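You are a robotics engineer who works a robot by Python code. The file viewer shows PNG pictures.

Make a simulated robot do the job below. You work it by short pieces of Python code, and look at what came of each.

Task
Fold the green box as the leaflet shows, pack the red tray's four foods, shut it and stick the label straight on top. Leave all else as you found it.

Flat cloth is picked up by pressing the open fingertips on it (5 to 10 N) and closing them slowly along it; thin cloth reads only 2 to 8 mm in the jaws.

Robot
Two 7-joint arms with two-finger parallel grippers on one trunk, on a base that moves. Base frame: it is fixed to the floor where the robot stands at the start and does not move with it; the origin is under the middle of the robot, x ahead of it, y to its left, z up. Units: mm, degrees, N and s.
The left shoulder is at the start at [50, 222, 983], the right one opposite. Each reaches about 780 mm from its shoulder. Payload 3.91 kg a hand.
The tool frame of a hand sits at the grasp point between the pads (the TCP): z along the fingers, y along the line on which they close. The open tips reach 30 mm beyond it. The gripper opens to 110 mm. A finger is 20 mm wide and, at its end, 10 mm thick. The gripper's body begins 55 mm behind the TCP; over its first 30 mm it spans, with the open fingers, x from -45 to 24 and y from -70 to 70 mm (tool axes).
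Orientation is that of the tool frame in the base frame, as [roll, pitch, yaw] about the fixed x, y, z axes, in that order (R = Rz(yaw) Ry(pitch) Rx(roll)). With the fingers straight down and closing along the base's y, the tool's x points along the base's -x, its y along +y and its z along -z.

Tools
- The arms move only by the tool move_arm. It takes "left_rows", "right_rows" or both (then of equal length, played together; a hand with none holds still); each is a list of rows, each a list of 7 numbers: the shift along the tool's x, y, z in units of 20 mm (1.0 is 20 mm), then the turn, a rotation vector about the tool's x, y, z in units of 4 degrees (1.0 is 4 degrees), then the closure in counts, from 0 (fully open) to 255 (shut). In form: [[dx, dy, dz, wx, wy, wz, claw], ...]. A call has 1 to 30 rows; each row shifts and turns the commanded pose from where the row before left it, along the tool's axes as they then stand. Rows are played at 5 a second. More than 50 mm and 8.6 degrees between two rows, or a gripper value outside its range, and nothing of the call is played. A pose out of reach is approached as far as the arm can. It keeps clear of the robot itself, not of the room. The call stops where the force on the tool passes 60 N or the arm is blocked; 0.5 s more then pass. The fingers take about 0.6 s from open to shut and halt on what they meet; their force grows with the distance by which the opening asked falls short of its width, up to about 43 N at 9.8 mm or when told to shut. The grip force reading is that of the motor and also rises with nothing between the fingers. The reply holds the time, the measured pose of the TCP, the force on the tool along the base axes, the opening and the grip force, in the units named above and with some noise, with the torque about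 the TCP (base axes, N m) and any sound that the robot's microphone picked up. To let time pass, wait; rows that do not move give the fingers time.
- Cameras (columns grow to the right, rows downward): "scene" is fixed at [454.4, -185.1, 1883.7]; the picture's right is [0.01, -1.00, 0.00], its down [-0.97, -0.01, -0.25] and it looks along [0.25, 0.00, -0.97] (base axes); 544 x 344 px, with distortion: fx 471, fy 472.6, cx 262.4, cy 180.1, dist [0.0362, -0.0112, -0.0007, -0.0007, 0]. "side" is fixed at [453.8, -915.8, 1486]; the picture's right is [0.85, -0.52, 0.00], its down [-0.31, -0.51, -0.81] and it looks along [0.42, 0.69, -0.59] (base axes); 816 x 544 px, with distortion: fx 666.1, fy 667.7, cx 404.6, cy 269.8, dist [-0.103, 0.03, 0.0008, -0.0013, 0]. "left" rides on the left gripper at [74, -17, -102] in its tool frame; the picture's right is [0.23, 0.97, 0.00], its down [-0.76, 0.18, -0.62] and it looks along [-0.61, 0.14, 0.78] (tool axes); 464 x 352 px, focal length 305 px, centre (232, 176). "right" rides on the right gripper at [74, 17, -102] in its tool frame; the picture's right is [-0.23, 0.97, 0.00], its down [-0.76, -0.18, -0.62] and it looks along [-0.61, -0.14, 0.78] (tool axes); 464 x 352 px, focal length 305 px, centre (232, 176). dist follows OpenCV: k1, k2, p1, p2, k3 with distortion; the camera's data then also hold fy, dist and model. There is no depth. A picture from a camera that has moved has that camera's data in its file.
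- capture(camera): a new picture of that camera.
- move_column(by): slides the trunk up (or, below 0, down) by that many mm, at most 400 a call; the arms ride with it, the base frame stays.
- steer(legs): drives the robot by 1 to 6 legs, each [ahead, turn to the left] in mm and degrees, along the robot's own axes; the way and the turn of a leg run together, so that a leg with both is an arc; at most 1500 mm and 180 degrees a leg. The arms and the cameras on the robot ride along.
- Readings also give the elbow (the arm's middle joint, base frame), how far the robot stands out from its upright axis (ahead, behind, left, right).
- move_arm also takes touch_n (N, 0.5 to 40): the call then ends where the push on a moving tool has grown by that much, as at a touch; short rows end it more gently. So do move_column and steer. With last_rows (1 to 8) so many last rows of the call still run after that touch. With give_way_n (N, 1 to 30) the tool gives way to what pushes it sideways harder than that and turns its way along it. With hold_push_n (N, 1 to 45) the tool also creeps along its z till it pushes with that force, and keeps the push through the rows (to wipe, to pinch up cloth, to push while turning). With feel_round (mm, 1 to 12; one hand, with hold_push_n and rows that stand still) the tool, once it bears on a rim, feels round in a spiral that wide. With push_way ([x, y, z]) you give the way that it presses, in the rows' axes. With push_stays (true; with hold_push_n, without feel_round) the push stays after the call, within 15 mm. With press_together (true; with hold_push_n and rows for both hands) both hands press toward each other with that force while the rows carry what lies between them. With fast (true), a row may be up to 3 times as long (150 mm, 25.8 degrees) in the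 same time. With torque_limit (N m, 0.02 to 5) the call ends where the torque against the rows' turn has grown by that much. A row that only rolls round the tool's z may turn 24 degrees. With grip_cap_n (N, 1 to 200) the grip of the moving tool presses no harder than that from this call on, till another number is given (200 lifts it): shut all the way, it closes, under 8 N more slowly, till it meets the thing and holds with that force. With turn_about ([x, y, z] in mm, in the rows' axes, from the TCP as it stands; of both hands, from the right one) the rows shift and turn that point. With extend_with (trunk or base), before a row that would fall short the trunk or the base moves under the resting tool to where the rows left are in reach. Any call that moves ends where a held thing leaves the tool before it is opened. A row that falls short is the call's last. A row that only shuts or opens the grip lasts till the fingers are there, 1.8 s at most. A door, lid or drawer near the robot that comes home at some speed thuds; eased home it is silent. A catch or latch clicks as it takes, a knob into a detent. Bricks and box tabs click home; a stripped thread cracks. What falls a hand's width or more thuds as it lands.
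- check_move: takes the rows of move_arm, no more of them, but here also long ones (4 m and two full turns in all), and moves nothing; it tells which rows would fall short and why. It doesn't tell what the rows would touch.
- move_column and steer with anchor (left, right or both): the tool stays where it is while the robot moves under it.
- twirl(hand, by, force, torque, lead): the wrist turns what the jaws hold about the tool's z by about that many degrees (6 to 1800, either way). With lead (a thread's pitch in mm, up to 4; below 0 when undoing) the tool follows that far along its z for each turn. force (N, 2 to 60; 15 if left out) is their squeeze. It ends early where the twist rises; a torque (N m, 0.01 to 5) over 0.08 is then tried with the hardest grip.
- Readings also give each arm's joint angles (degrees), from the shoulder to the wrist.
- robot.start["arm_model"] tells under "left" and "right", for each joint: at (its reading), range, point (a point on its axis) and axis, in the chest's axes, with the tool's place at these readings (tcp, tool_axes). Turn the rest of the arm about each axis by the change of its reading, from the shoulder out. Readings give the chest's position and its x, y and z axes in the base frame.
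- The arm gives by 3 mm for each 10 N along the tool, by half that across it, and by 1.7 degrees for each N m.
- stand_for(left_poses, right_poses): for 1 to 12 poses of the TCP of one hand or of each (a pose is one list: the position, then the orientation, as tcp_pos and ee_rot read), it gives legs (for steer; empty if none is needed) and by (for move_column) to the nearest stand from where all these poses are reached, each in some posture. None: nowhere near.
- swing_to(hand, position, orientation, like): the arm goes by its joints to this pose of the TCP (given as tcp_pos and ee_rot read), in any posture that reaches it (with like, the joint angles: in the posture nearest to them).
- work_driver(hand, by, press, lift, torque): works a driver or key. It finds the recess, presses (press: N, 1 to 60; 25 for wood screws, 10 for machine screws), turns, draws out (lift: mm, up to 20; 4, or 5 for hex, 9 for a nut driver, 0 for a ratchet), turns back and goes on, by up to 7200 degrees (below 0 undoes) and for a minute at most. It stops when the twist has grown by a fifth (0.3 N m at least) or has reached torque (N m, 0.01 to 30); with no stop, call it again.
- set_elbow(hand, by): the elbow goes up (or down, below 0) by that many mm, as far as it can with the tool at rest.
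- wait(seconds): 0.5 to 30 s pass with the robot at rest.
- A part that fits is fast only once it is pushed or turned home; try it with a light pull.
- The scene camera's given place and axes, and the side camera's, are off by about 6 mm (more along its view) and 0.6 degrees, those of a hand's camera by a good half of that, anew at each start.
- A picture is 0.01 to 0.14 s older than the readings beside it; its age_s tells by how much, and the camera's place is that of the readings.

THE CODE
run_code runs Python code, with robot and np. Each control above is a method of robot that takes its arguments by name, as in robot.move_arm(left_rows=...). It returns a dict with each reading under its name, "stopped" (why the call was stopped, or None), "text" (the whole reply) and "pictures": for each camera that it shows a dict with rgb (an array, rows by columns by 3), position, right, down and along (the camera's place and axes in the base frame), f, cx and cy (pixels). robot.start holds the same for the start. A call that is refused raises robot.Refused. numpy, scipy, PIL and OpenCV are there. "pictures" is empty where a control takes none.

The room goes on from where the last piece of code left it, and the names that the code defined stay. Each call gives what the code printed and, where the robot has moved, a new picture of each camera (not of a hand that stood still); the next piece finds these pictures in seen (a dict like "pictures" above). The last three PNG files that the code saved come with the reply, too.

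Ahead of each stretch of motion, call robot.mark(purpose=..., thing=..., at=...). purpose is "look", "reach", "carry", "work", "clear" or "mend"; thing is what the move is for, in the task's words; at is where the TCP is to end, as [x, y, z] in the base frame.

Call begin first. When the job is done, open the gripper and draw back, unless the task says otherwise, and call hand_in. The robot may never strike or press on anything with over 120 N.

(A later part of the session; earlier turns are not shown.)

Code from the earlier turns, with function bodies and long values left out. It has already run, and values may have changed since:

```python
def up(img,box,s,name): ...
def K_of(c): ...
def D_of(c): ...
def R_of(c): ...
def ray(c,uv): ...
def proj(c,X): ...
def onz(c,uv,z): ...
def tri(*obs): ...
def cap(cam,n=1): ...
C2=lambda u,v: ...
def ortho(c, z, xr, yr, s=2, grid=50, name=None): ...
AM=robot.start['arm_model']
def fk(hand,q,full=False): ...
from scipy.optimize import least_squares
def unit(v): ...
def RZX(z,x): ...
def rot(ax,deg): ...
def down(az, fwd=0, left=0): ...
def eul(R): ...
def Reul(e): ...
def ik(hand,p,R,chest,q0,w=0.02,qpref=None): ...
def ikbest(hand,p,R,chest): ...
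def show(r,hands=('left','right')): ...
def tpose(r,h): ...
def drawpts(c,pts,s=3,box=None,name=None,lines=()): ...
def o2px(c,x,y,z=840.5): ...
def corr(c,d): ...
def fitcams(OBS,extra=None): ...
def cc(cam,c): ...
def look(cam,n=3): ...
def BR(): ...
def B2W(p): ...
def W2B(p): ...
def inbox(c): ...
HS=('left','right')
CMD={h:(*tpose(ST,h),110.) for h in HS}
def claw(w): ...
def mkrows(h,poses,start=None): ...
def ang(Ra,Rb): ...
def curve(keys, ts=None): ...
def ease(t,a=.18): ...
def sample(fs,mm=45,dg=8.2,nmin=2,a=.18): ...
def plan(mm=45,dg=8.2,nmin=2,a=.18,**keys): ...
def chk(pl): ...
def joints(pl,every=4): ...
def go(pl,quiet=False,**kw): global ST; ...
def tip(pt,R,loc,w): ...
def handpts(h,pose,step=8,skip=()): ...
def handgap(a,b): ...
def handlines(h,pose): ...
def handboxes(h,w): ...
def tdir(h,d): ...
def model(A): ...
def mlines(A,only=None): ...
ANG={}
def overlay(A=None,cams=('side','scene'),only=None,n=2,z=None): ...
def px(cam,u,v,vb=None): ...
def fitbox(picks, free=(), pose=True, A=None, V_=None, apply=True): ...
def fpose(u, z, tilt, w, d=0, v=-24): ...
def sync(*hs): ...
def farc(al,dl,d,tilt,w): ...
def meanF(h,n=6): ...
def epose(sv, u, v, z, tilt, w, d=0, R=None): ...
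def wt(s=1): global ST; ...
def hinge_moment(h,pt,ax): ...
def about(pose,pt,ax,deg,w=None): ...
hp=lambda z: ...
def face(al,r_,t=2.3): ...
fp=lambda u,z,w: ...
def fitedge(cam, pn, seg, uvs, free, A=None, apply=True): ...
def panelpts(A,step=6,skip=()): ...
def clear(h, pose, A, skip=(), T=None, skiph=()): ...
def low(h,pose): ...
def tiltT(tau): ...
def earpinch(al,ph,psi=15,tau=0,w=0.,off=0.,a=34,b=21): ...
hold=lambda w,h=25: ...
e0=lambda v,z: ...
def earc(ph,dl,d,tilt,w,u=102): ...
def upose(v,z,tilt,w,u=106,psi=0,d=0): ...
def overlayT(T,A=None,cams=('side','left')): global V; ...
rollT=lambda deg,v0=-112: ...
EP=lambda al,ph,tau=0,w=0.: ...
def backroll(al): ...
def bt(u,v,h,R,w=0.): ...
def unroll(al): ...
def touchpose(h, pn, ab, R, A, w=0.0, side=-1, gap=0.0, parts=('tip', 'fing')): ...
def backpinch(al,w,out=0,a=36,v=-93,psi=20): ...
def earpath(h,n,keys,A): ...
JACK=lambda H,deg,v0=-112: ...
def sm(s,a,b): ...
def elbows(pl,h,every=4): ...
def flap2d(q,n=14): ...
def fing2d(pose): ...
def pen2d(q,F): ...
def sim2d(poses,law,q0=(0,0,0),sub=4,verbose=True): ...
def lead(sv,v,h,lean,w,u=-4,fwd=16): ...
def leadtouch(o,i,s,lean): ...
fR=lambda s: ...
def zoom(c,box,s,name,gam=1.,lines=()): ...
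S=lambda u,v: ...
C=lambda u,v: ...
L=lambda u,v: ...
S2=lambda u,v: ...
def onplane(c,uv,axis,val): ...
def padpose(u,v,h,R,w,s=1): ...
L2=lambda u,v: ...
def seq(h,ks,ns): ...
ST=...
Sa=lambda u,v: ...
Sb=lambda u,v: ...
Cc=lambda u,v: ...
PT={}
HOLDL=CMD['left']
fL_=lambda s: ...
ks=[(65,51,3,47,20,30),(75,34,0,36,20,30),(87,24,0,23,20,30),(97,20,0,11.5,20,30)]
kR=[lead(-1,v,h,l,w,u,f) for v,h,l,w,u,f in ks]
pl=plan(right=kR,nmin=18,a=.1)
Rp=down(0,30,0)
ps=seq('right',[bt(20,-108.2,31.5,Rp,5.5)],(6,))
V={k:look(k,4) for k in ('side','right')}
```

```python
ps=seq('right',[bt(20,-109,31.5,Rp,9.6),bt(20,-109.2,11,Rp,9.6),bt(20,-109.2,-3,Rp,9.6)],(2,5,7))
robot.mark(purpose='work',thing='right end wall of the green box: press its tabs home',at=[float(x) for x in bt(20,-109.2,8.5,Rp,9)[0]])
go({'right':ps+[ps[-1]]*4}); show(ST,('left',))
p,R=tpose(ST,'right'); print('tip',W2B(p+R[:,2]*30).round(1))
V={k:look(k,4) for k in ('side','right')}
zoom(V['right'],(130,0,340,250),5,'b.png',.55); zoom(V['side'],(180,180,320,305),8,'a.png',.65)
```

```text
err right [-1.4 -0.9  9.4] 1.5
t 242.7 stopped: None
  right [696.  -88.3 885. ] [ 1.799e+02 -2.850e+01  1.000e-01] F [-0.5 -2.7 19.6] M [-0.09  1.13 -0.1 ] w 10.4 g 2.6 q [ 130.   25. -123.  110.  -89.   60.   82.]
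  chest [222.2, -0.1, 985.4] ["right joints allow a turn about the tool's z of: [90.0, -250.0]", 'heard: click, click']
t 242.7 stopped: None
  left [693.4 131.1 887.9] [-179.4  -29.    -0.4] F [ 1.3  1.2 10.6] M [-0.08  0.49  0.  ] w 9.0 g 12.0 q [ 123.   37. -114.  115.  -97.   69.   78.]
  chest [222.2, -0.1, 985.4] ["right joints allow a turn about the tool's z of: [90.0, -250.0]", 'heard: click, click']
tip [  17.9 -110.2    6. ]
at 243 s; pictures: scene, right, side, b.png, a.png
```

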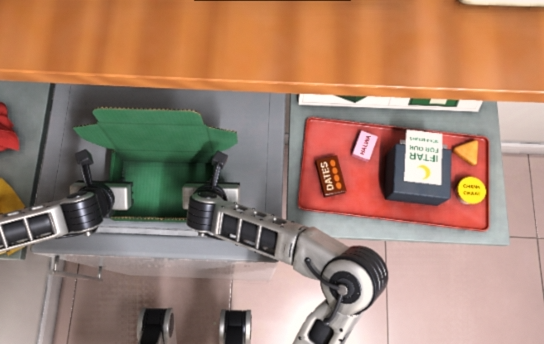

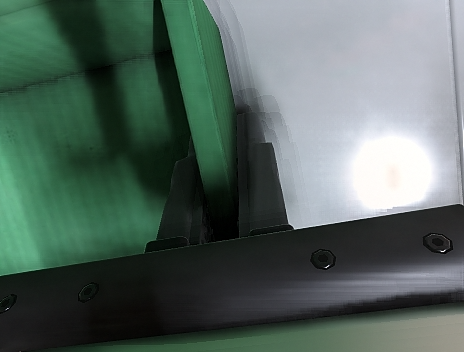

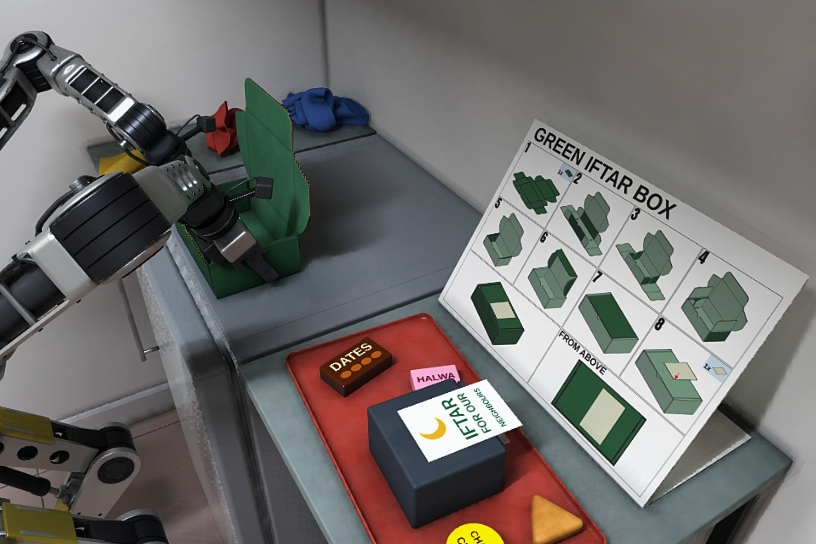

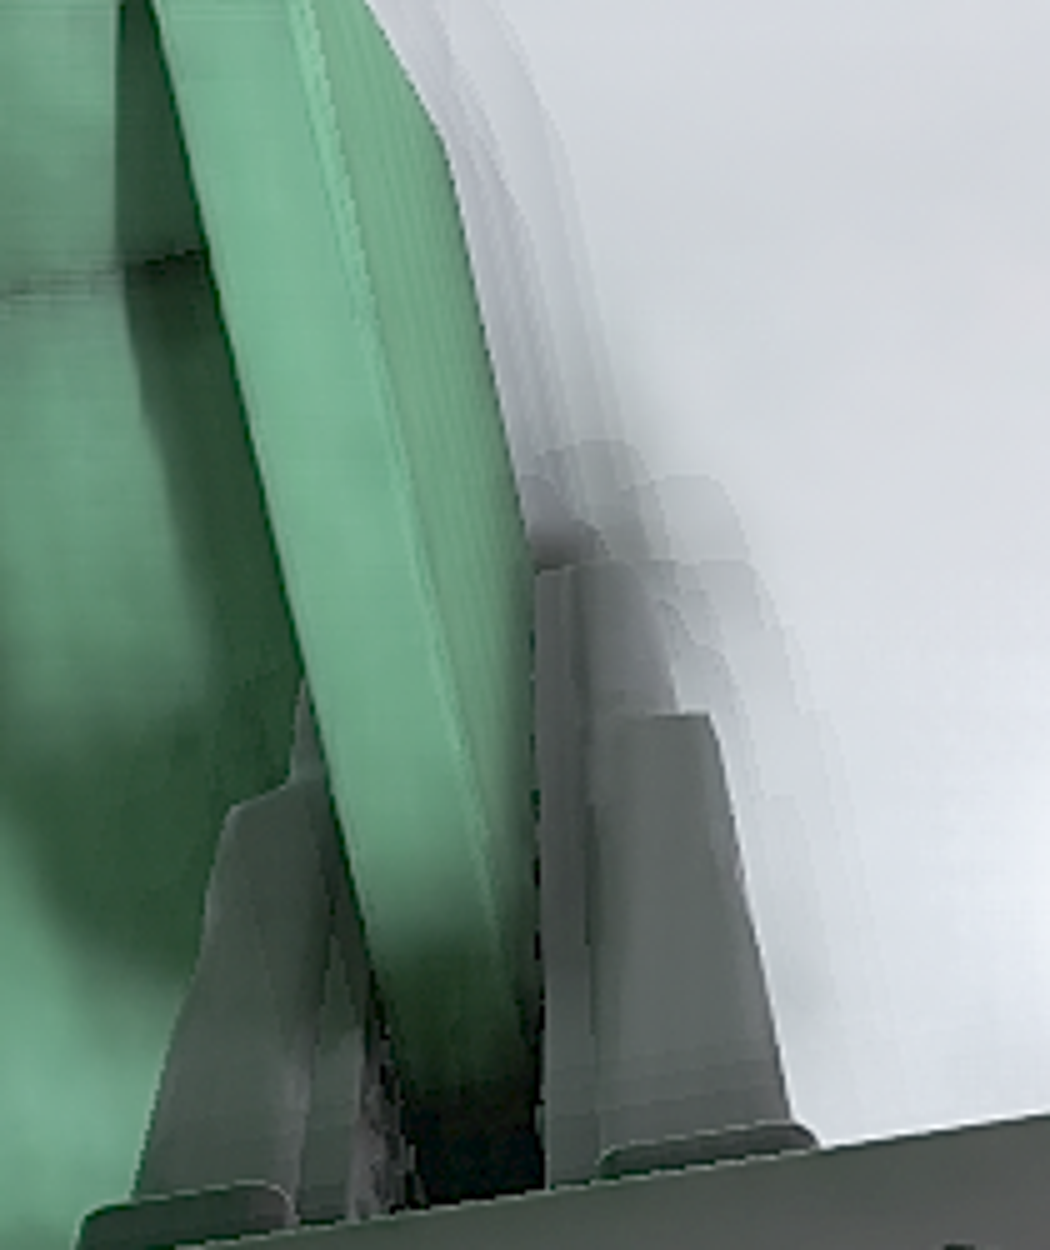

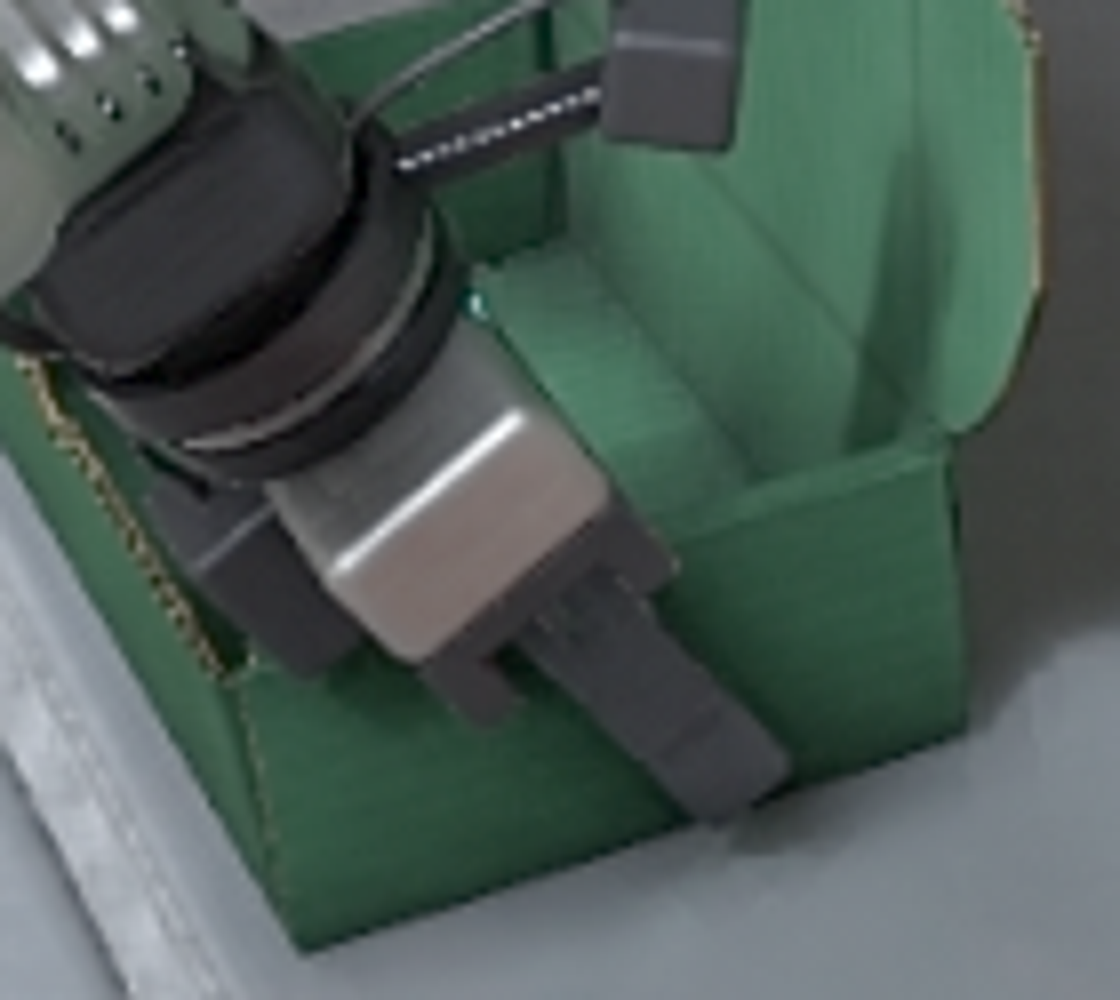

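```python
c=V['side']; p,R=tpose(ST,'right')
def intool(c,uv,p,R,axis,val):
    o=R.T@(np.array(c['position'])-p); d=R.T@ray(c,uv); return o+d*(val-o[axis])/d[axis]
Sz=lambda u,v:np.array([180+u/8,180+v/8])
for nm,uv,y in [('block bottom rear',(318,678),20),('block top rear',(198,572),20),('block bottom front',(365,635),20),('body rear bottom',(415,662),46),('rack rear bottom',(483,728),46),('rack front bottom',(678,570),46),('body front bottom',(607,497),46),('tip rear',(715,828),15),('tip front',(793,768),15)]:
    print(nm,intool(c,Sz(*uv),p,R,1,y).round(1))
L_=[]
for xs,ys,zs in [((-45,-23),(-20,20),(-100,-64)),((-23,23),(-46,46),(-100,-68))]:
    for z in zs: L_.append([p+R@[x,y,z] for x,y in [(xs[0],ys[0]),(xs[1],ys[0]),(xs[1],ys[1]),(xs[0],ys[1]),(xs[0],ys[0])]])
    for x in xs:
        for y in ys: L_.append([p+R@[x,y,z] for z in zs])
zoom(c,(180,180,320,305),8,'a.png',.65,L_+mlines(dict(ANG,oR=90,iR=180),('sR','oR','F')))
```

```text
block bottom rear [-39.4  20.  -64.8]
block top rear [-40.4  20.  -98.8]
block bottom front [-27.9  20.  -65.2]
body rear bottom [-21.9  46.  -72.4]
rack rear bottom [-22.   46.  -51.7]
rack front bottom [ 22.7  46.  -50. ]
body front bottom [ 22.6  46.  -72.4]
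tip rear [-8.6 15.  26.4]
tip front [10.3 15.  27.8]
at 243 s; pictures: a.png
```

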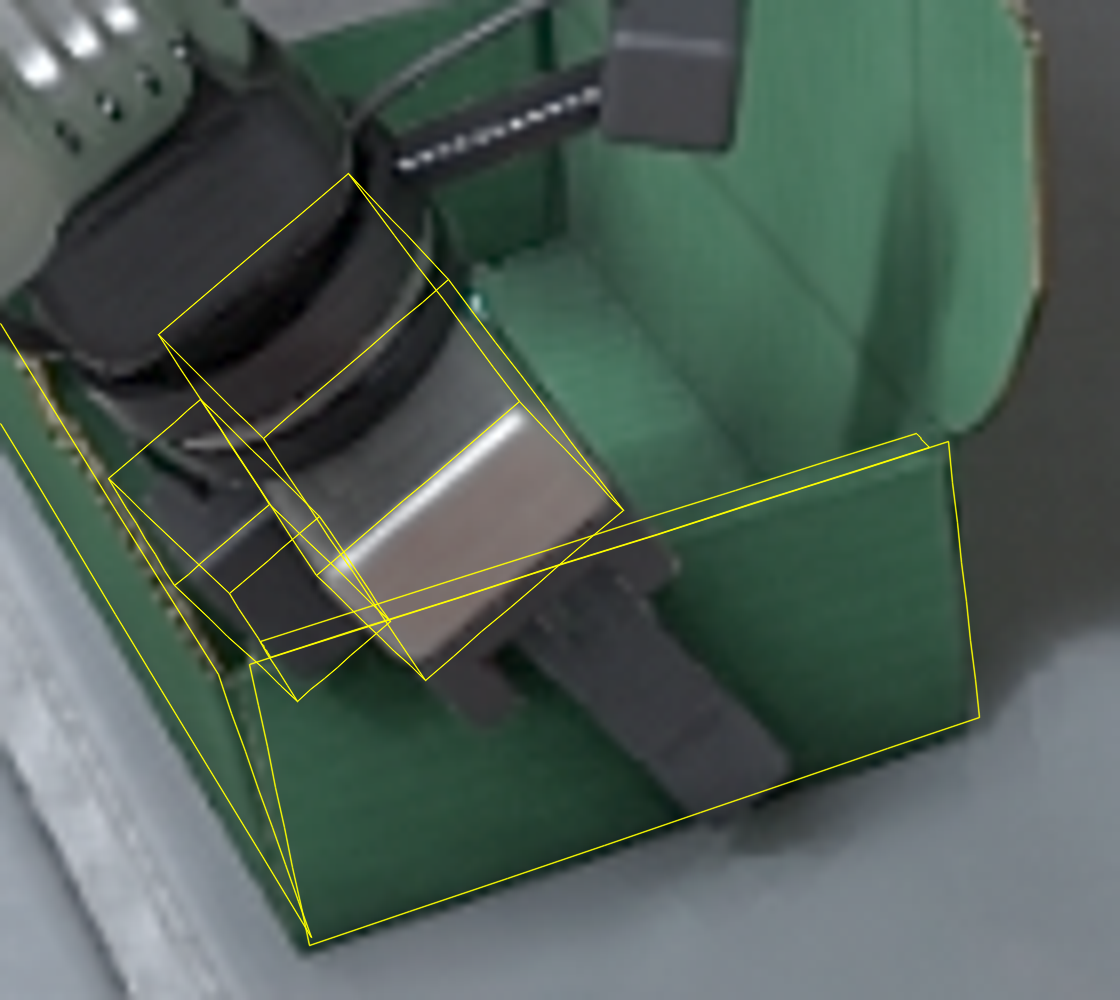

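```python
print(W2B(HOLDL[0]+HOLDL[1][:,2]*30).round(1))
vL=W2B(HOLDL[0]+HOLDL[1][:,2]*30)[1]
Rp37=down(0,37,0)
psL=seq('left',[bt(16,vL,10,down(0,29.8,0),6),bt(16,vL,11,down(0,29.8,0),9.8),bt(35,vL,19,Rp37,9.8),bt(35,vL,-1,Rp37,9.8)],(2,2,5,8))
psL+=[psL[-1]]*3
psR=seq('right',[bt(20,-109.6,3.5,Rp,9.6)],(3,)); psR+=[psR[-1]]*(len(psL)-3)
robot.mark(purpose='mend',thing='left end wall of the green box: press its tabs home',at=[float(x) for x in bt(35,vL,13,Rp37,9)[0]])
go({'left':psL,'right':psR})
p,R=tpose(ST,'left'); print('tip',W2B(p+R[:,2]*30).round(1),'edge',W2B(p+R@[-44,0,-63]).round(1))
V={k:look(k,4) for k in ('side','left')}
zoom(V['left'],(120,0,330,250),5,'b.png',.55); zoom(V['side'],(160,160,260,245),11,'a.png',.65)
```

```text
[ 16.3 108.1   3.7]
  err left [-3.   0.2 17.6] 3.0
  err right [-0.3 -1.8  5.9] 1.5
t 247.8 stopped: None
  left [705.4 130.2 893.2] [ 1.793e+02 -3.410e+01  1.000e-01] F [-1.4  3.9 32.8] M [ 0.04  2.32 -0.11] w 10.6 g 0.8 q [ 122.   38. -114.  116. -103.   67.   81.]
  right [697.1 -89.6 888. ] [179.8 -28.8  -0.5] F [ 3.2 -2.3  9.4] M [-0.06  0.81 -0.23] w 10.7 g 3.1 q [ 130.   25. -123.  110.  -90.   60.   83.]
  chest [221.7, -0.4, 985.4] ["left joints allow a turn about the tool's z of: [260.0, -90.0]", "right joints allow a turn about the tool's z of: [90.0, -250.0]", 'heard: click, click']
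tip [ 30.8 107.9  15.8] edge [-57.8 109.3  68.1]
at 248 s; pictures: scene, left, side, b.png, a.png
```

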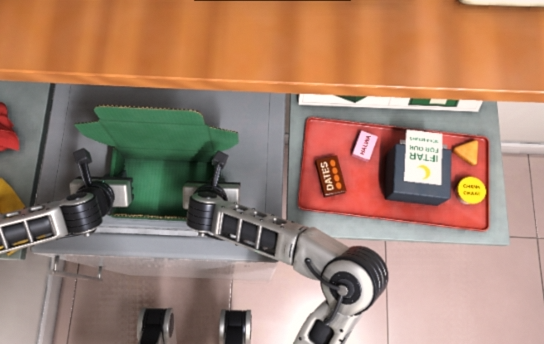

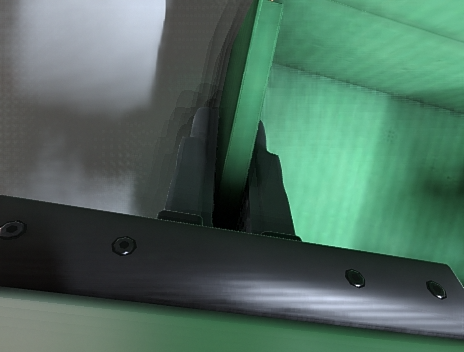

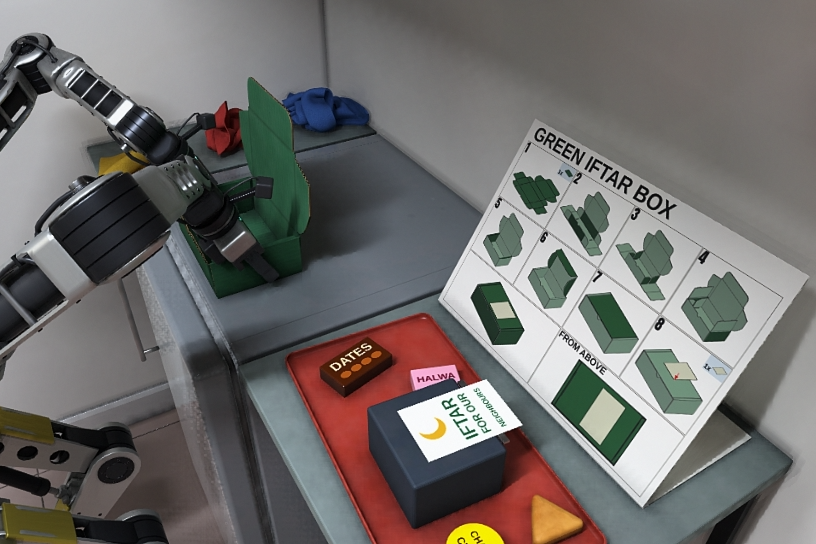

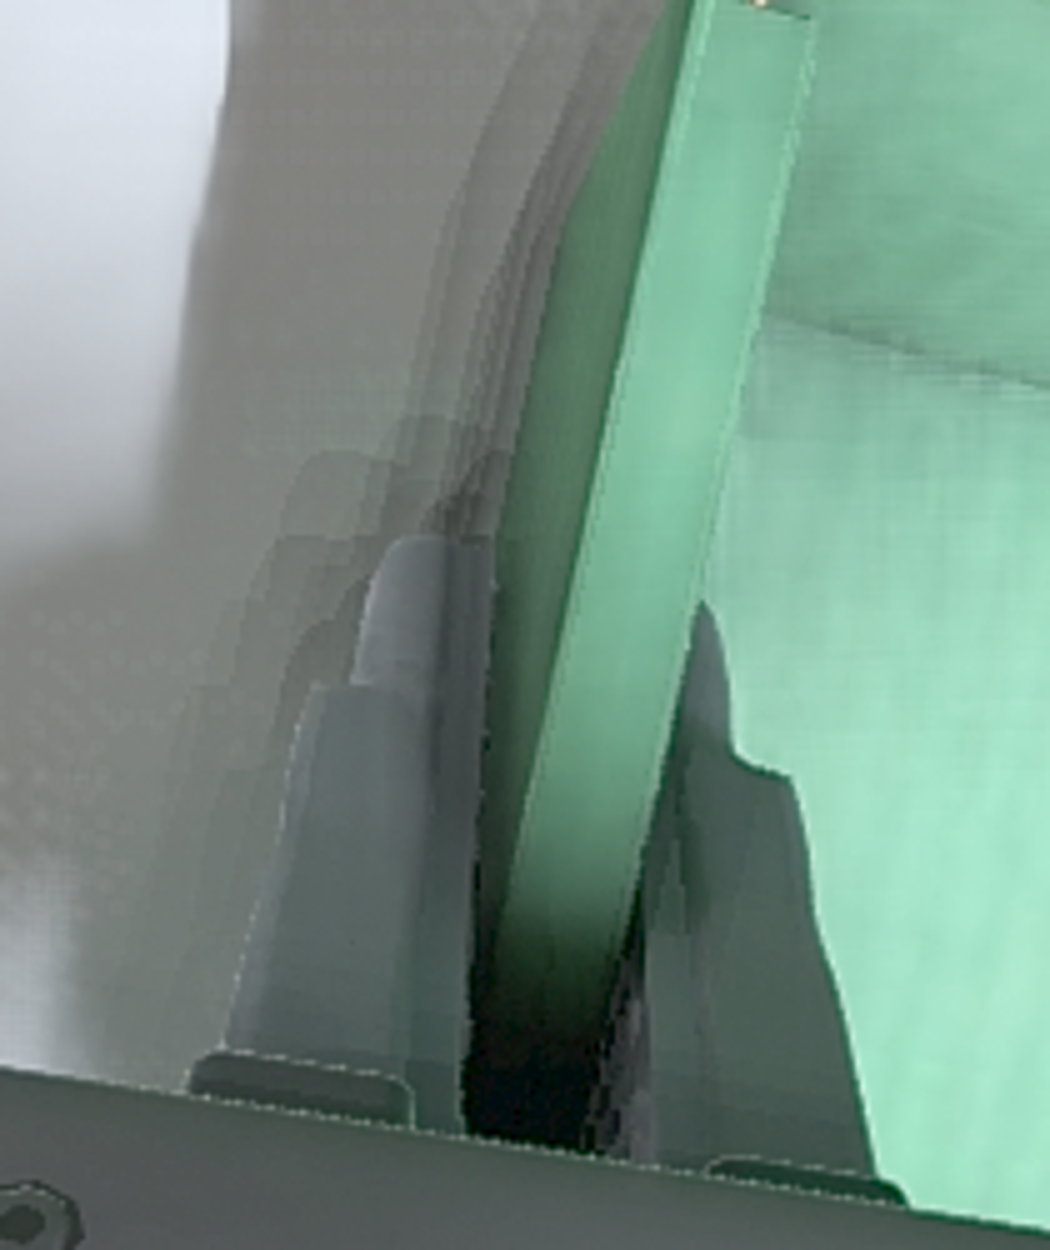

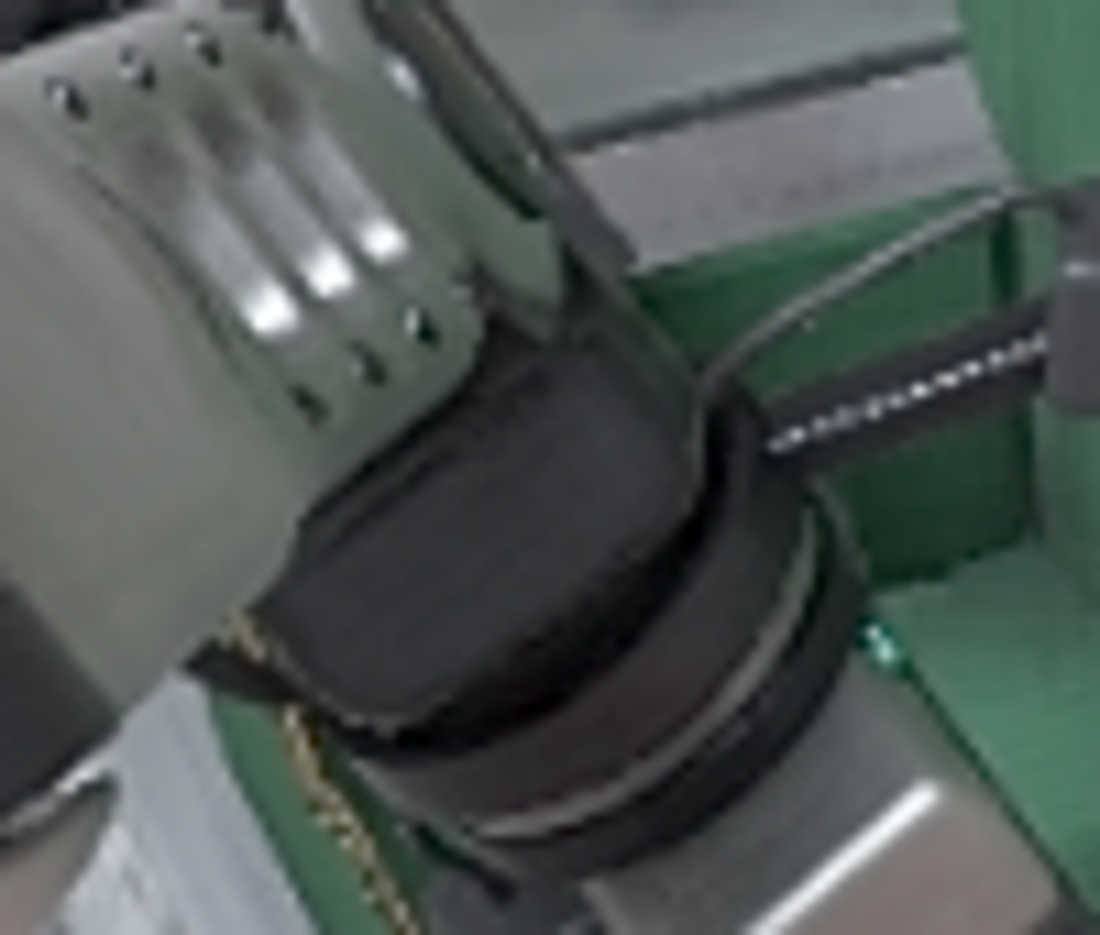

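```python
ANG.update(iR=180,oR=90,eFR=90,eBR=90,F=88,B=88)
S=look('scene',6); D=look('side',6)
zoom(D,(0,0,816,544),2,'side.png')
zoom(S,(0,0,544,344),3,'scene.png')
ortho(S,870,(630,900),(-740,-250),3,50,'tray.png');
```

```text
at 248 s; pictures: side.png, scene.png, tray.png
```

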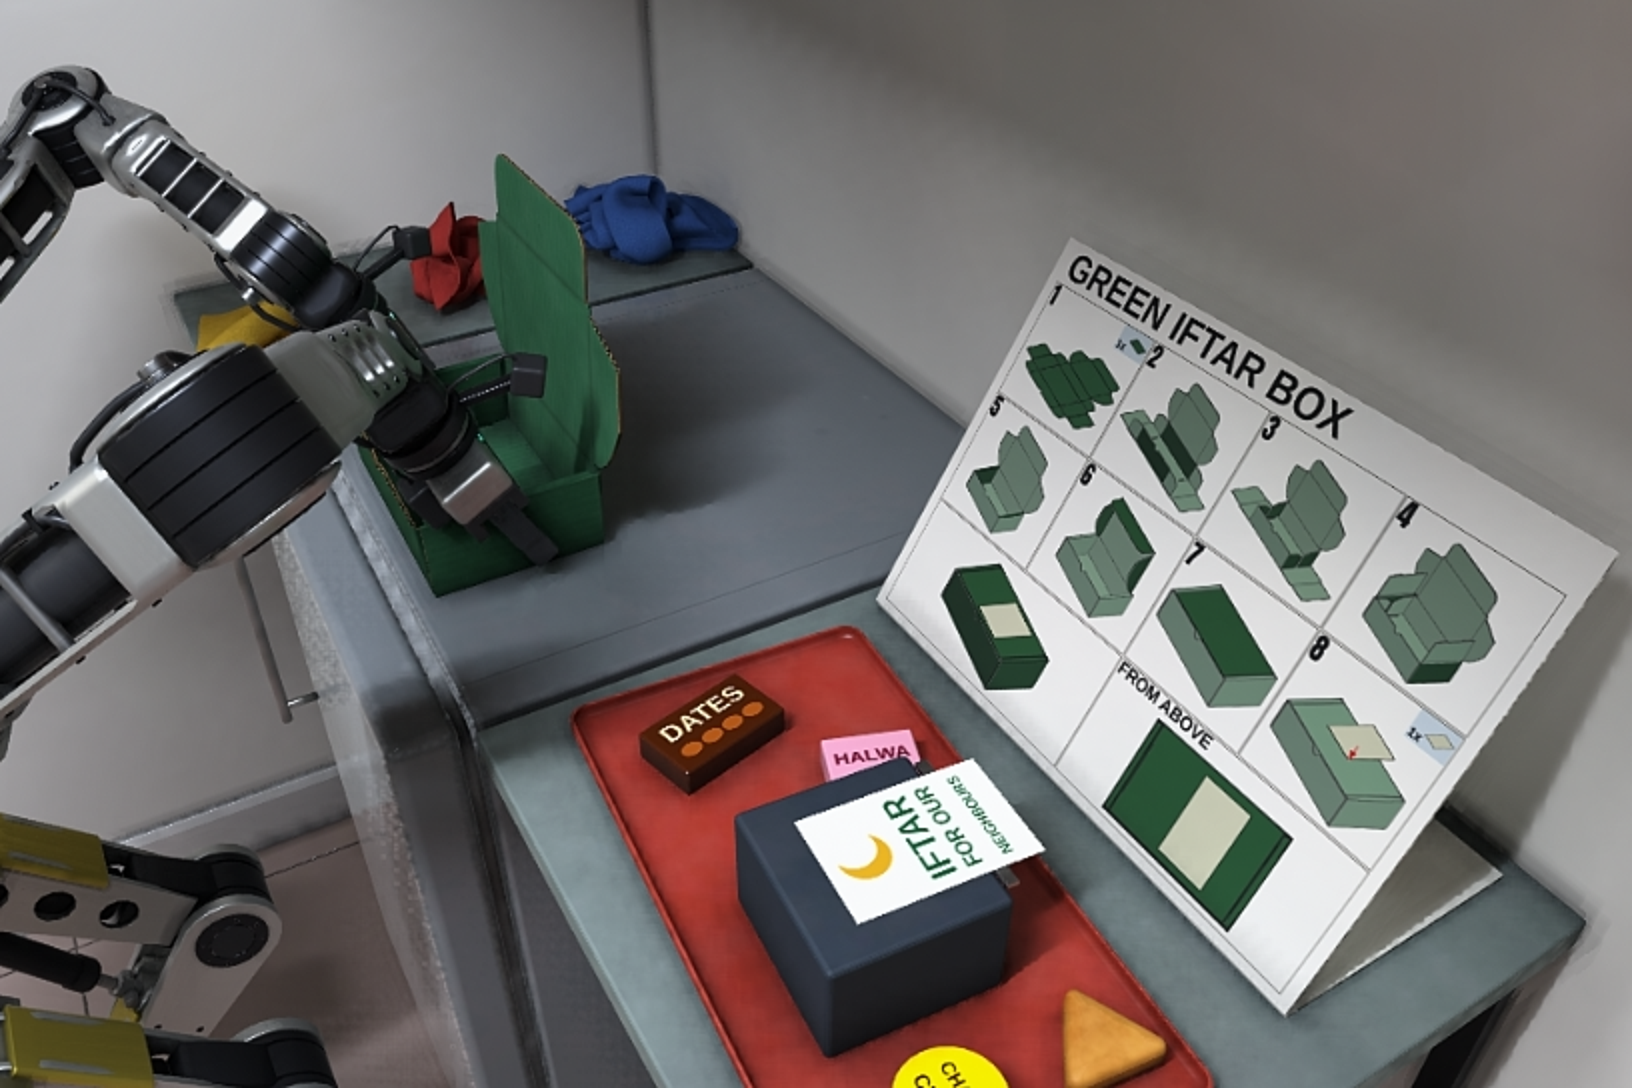

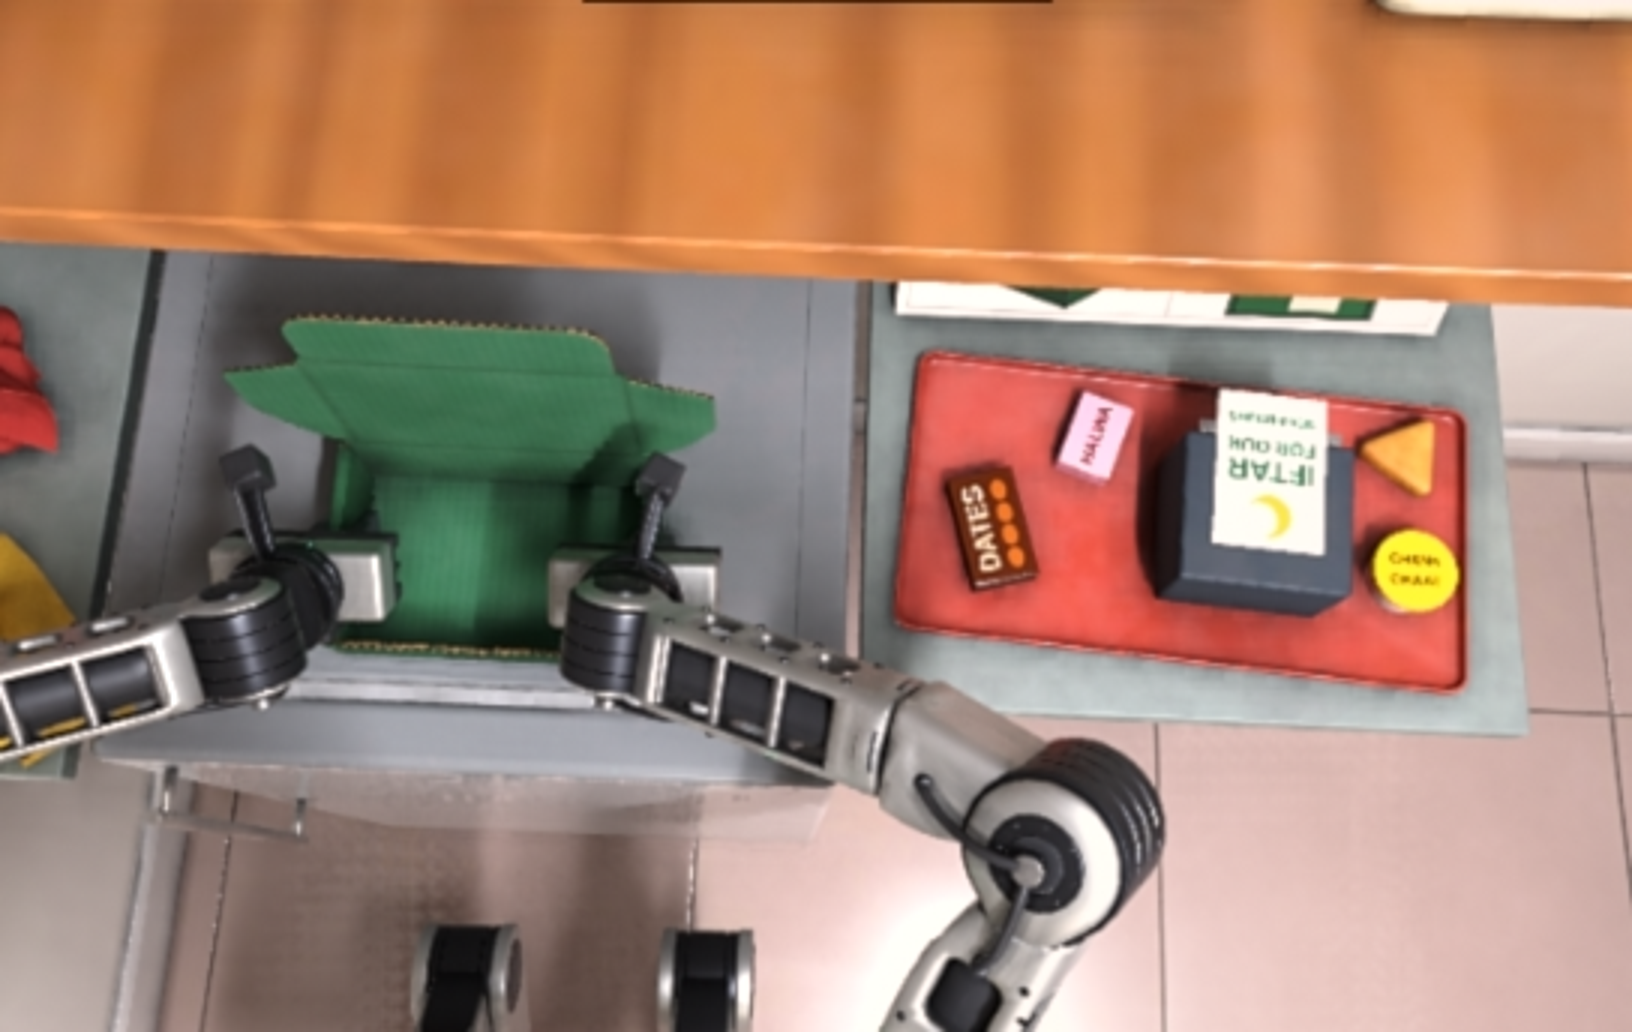

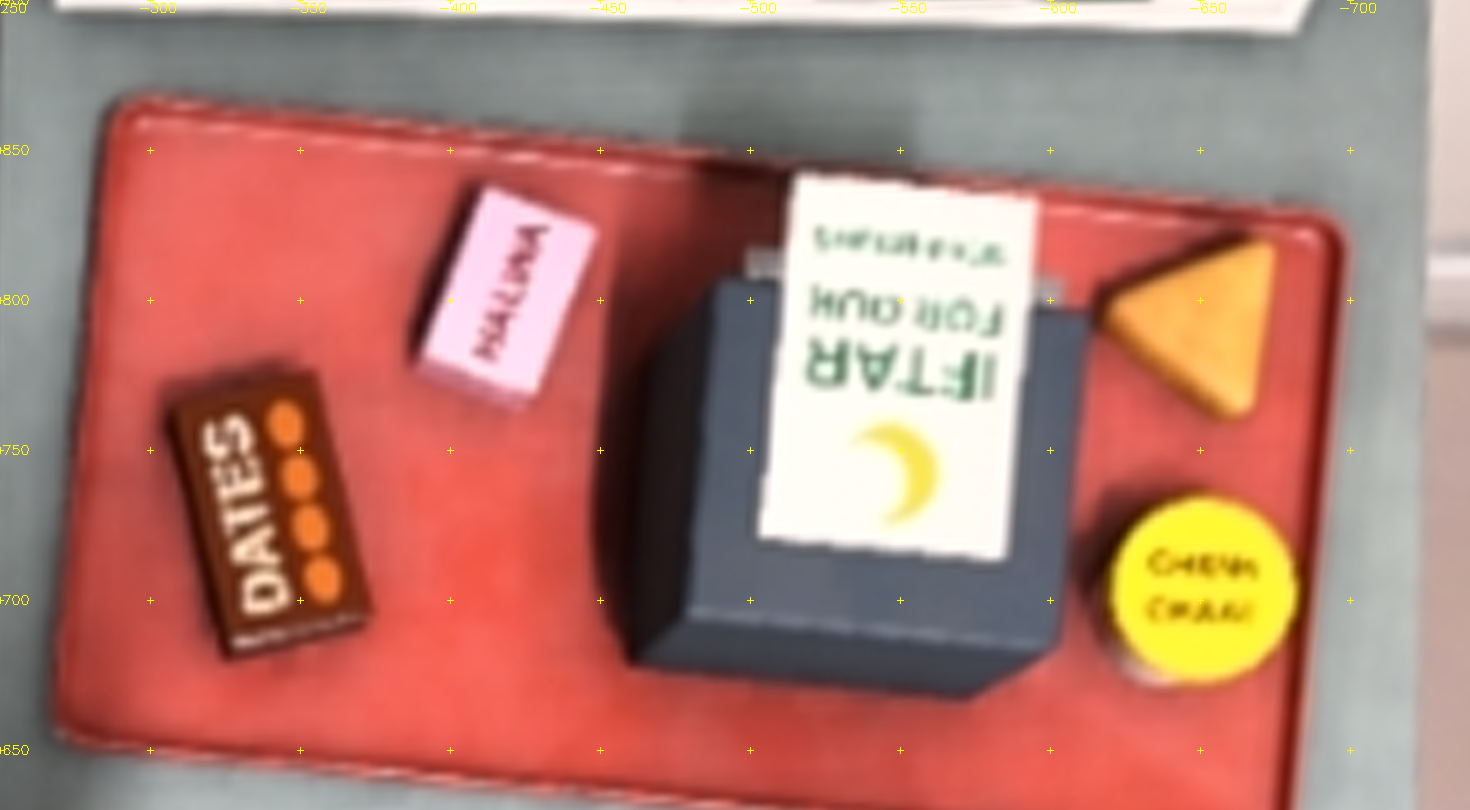

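```python
zoom(D,(380,360,620,544),6,'side.png')
zoom(S,(340,115,500,225),9,'scene.png')
print(PT)
print(np.array(AM['right']['range']))
q=np.array(ST['right_joint angles']); _,_,pts,_=fk('right',q,True); ch=np.array(ST['chest position'])
print(np.round(np.array(pts)+ch)); print([np.linalg.norm(pts[i]-pts[j]).round() for i,j in ((1,3),(3,5),(1,5))], np.linalg.norm(pts[5]+ch-ST['right_tcp_pos']))
```

```text
{'dates NL': array([ 685.20749729, -325.58920196,  872.23447992]), 'dates NR': array([ 694.93692904, -372.9249842 ,  874.89130644]), 'dates FR': array([ 775.18259208, -355.14916369,  875.77137138]), 'dates FL': array([ 764.3151678 , -308.14485509,  876.42364832]), 'halwa NL': array([ 780.6145578 , -389.91195128,  873.33405588]), 'halwa FL': array([ 837.54530481, -410.90362503,  872.68227717]), 'label NL': array([ 705.71582416, -483.84829369,  929.97393689]), 'label FL': array([ 820.14599522, -495.57135661,  928.52949283]), 'label NR': array([ 697.94464865, -561.21225721,  930.80008605]), 'disp NL': array([ 682.34606473, -461.49187009,  927.16512847]), 'disp NR': array([ 672.01419508, -578.59724618,  928.28769518]), 'disp FR': array([ 776.83283937, -588.79388365,  927.11927072]), 'disp FL': array([ 788.47762415, -472.5170459 ,  926.81709533]), 'disp foot NR': array([ 670.4093217 , -578.00116795,  856.32960874]), 'sam L': array([ 798.49898893, -618.33254327,  867.82609224]), 'sam F': array([ 819.51670666, -672.78045731,  873.00200647]), 'tray NL': array([ 656.81590907, -269.79293419,  859.13930968])}
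[[ -66.  170.]
 [ -23.  147.]
 [-147.  147.]
 [   2.  144.]
 [-164.  164.]
 [-115.  115.]
 [-172.  172.]]
[[ 272. -158.  985.]
 [ 272. -223.  985.]
 [ 334. -260. 1038.]
 [ 491. -332. 1156.]
 [ 539. -255. 1130.]
 [ 606.  -88. 1054.]
 [ 633.  -88. 1006.]]
[np.float64(298.0), np.float64(289.0), np.float64(367.0)] 189.43923747240754
at 248 s; pictures: side.png, scene.png
```

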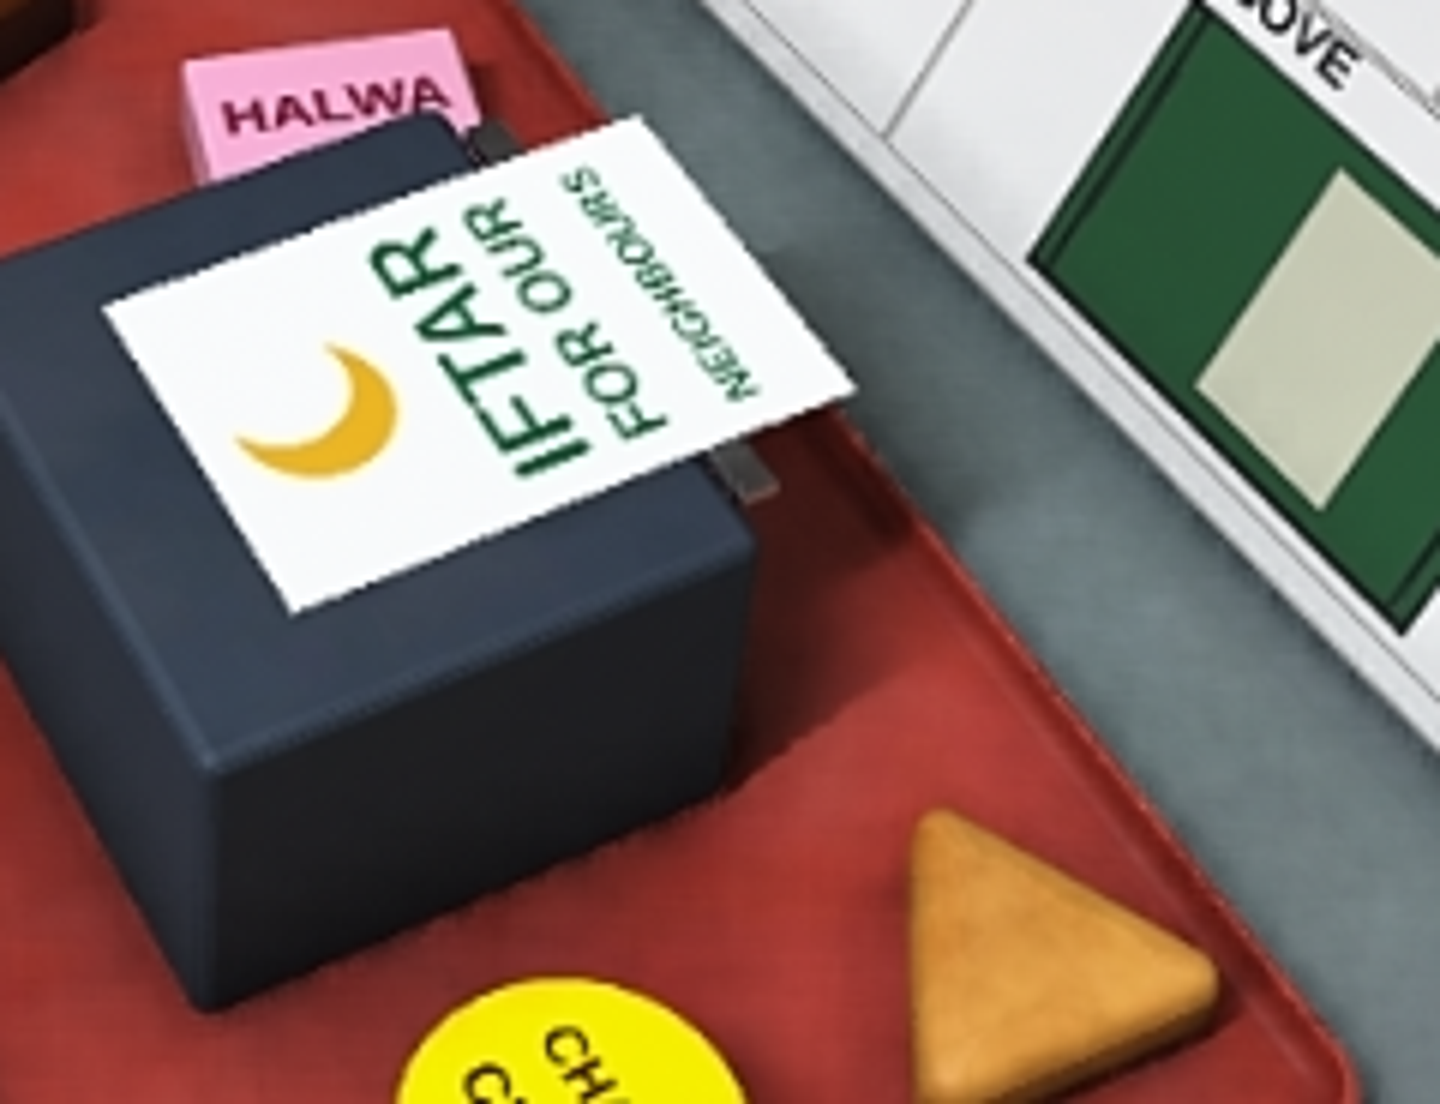

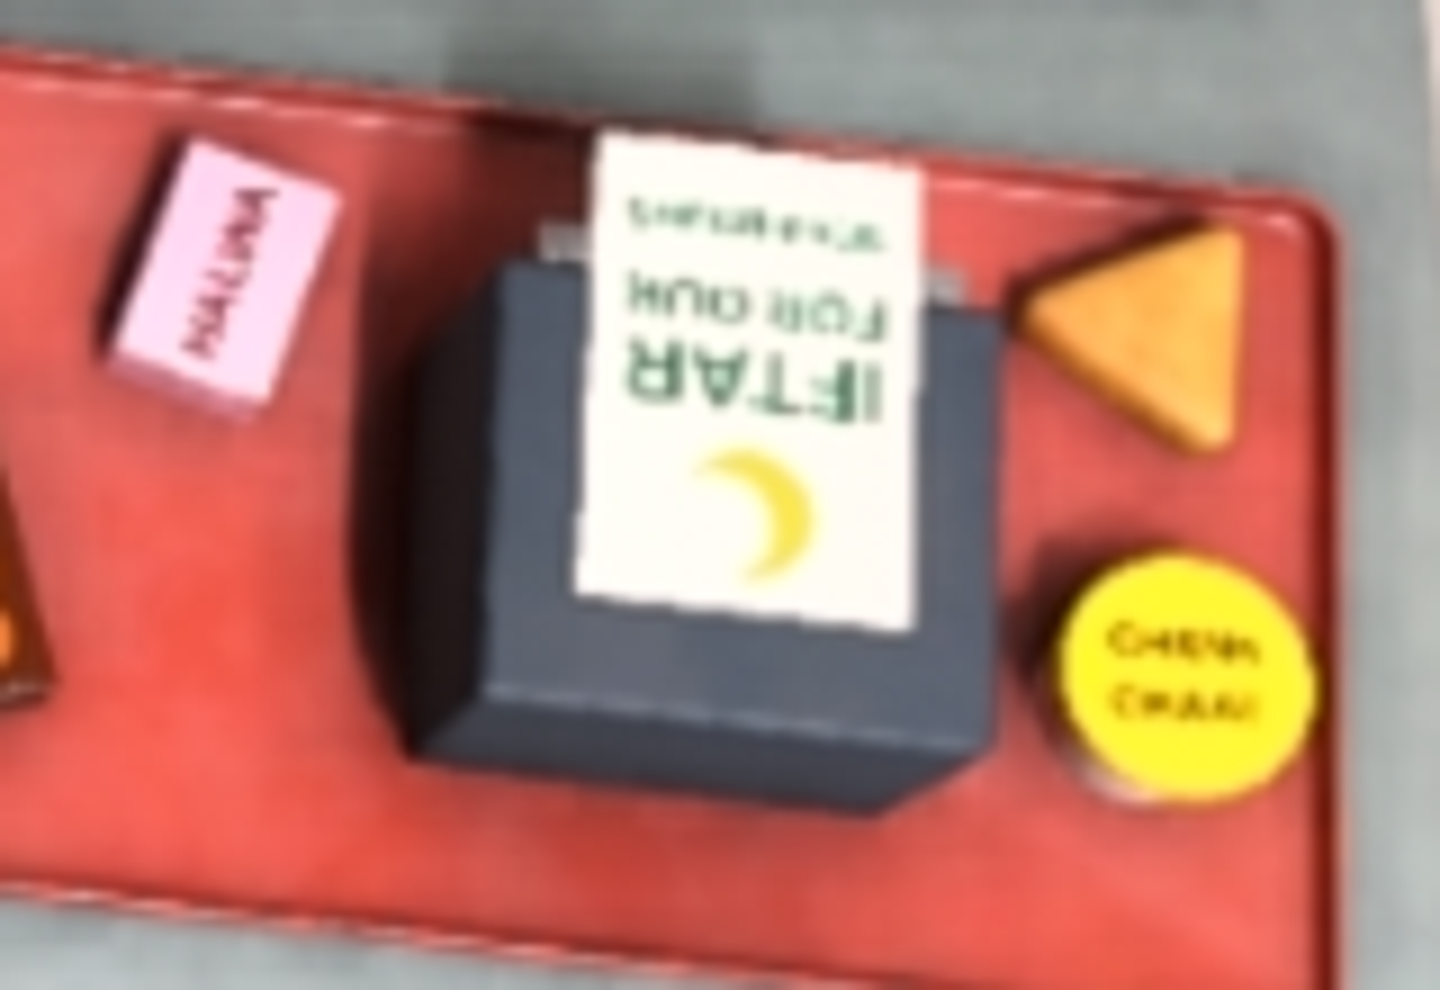

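```python
pd=lambda u,v: np.array([380+u/6,360+v/6]); ps_=lambda u,v: np.array([340+u/9,115+v/9])
dp=[(396,1100),(420,1040),(480,993),(560,977),(640,993),(700,1035),(745,1100)]
sp=[(1060,665),(1090,590),(1180,553),(1270,590),(1315,680),(1285,765),(1195,801),(1105,765)]
def f(x):
    return [np.linalg.norm(onz(D,pd(*p),x[2])[:2]-x[:2])-x[3] for p in dp]+[np.linalg.norm(onz(S,ps_(*p),x[2])[:2]-x[:2])-x[3] for p in sp]
s=least_squares(f,[697,-643,890,30]); print('cup',s.x.round(1),s.fun.round(1)); CUP=s.x
for n,a,b in [('samA',(935,815),(1030,315)),('samB',(1215,975),(1238,232)),('lipL',(500,118),(540,222)),('lipR',(778,487),(965,275)),('labFR',(860,390),(922,170)),('labFL',(642,115),(600,128)),('labNL',(103,308),(575,595)),('labNR',(295,613),(915,632)),('halNL',(184,62),(113,358)),('halFL',(447,28),(192,135))]:
    X,e=tri((D,pd(*a)),(S,ps_(*b))); print(n,X.round(1),np.round(e,1)); PT[n]=X
print('halwa',[onz(S,ps_(*p),873).round(1) for p in [(113,358),(192,135),(343,188),(265,408)]])
print('sam',[onz(S,ps_(*p),871).round(1) for p in [(1028,315),(1238,232),(1225,450),(1130,265),(1243,340),(1120,392)]])
print('dates',[onz(D,np.array(p)/2,876).round(1) for p in [(639,738),(686,772),(784,709),(735,673)]])
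```

```text
cup [ 699.9 -644.6  884.2   30.4] [-0.7  0.2  0.4  0.1 -0.  -0.7 -0.7  0.  -0.2  0.6  0.8  0.1 -0.4  0.
  0.5]
samA [ 797.  -620.5  870.2] [1.2 1.2]
samB [ 817.9 -672.8  871.9] [0.3 0.3]
lipL [ 797.1 -481.2  927. ] [0.1 0.1]
lipR [ 786.1 -580.9  927.8] [0.3 0.3]
labFR [ 811.7 -572.1  929. ] [0.2 0.2]
labFL [ 820.3 -496.1  928.6] [0.4 0.4]
labNL [ 705.7 -484.3  928.9] [0.5 0.5]
labNR [ 697.9 -561.4  931.3] [0.3 0.3]
halNL [ 780.1 -390.1  872.4] [1.6 1.6]
halFL [ 837.  -410.9  872.6] [0.9 0.9]
halwa [array([ 778.3, -389.5,  873. ]), array([ 837.8, -411. ,  873. ]), array([ 824.5, -448.7,  873. ]), array([ 766.2, -427.1,  873. ])]
sam [array([ 795.4, -619.2,  871. ]), array([ 818.5, -673.4,  871. ]), array([ 761.3, -665. ,  871. ]), array([ 809.2, -645.7,  871. ]), array([ 790. , -672.1,  871. ]), array([ 775.8, -640.4,  871. ])]
dates [array([ 681. , -330.2,  876. ]), array([ 693.3, -372.5,  876. ]), array([ 774.3, -355.3,  876. ]), array([ 763.7, -307.6,  876. ])]
at 248 s; pictures: none, as the robot has not moved
```

```python
pl={}
for h in HS:
    p,R=tpose(ST,h); w=CMD[h][2]
    pl[h]=seq(h,[(p+[0,0,4],R,w+1),(p+[0,0,8],R,24),(p+[-4,0,30],R,32)],[2,1,2])
robot.mark(purpose='clear',thing='green box end walls',at=list(map(float,pl['right'][-1][0])))
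go(pl)
V=overlay(cams=('side','scene','left'))
```

```text
err left [-0.3  2.5  0.2] 0.2
  err right [-0.9 -0.2  1.8] 0.1
t 249.3 stopped: None
  left [701.1 132.7 923.4] [179.5 -34.1   0. ] F [-0.1 -0.2  0.9] M [ 0.05  0.   -0.04] w 31.6 g 0.0 q [ 126.   39. -112.  115.  -98.   70.   77.]
  right [692.2 -89.8 919.8] [179.9 -28.8  -0.6] F [-0.1 -0.1 -0.2] M [0.02 0.02 0.  ] w 32.1 g 0.0 q [ 134.   26. -122.  110.  -84.   63.   79.]
  chest [223.0, -0.2, 982.7] ["left joints allow a turn about the tool's z of: [250.0, -90.0]", "right joints allow a turn about the tool's z of: [90.0, -250.0]"]
at 249 s; pictures: scene, right, left, side, side.png, scene.png, left.png
```

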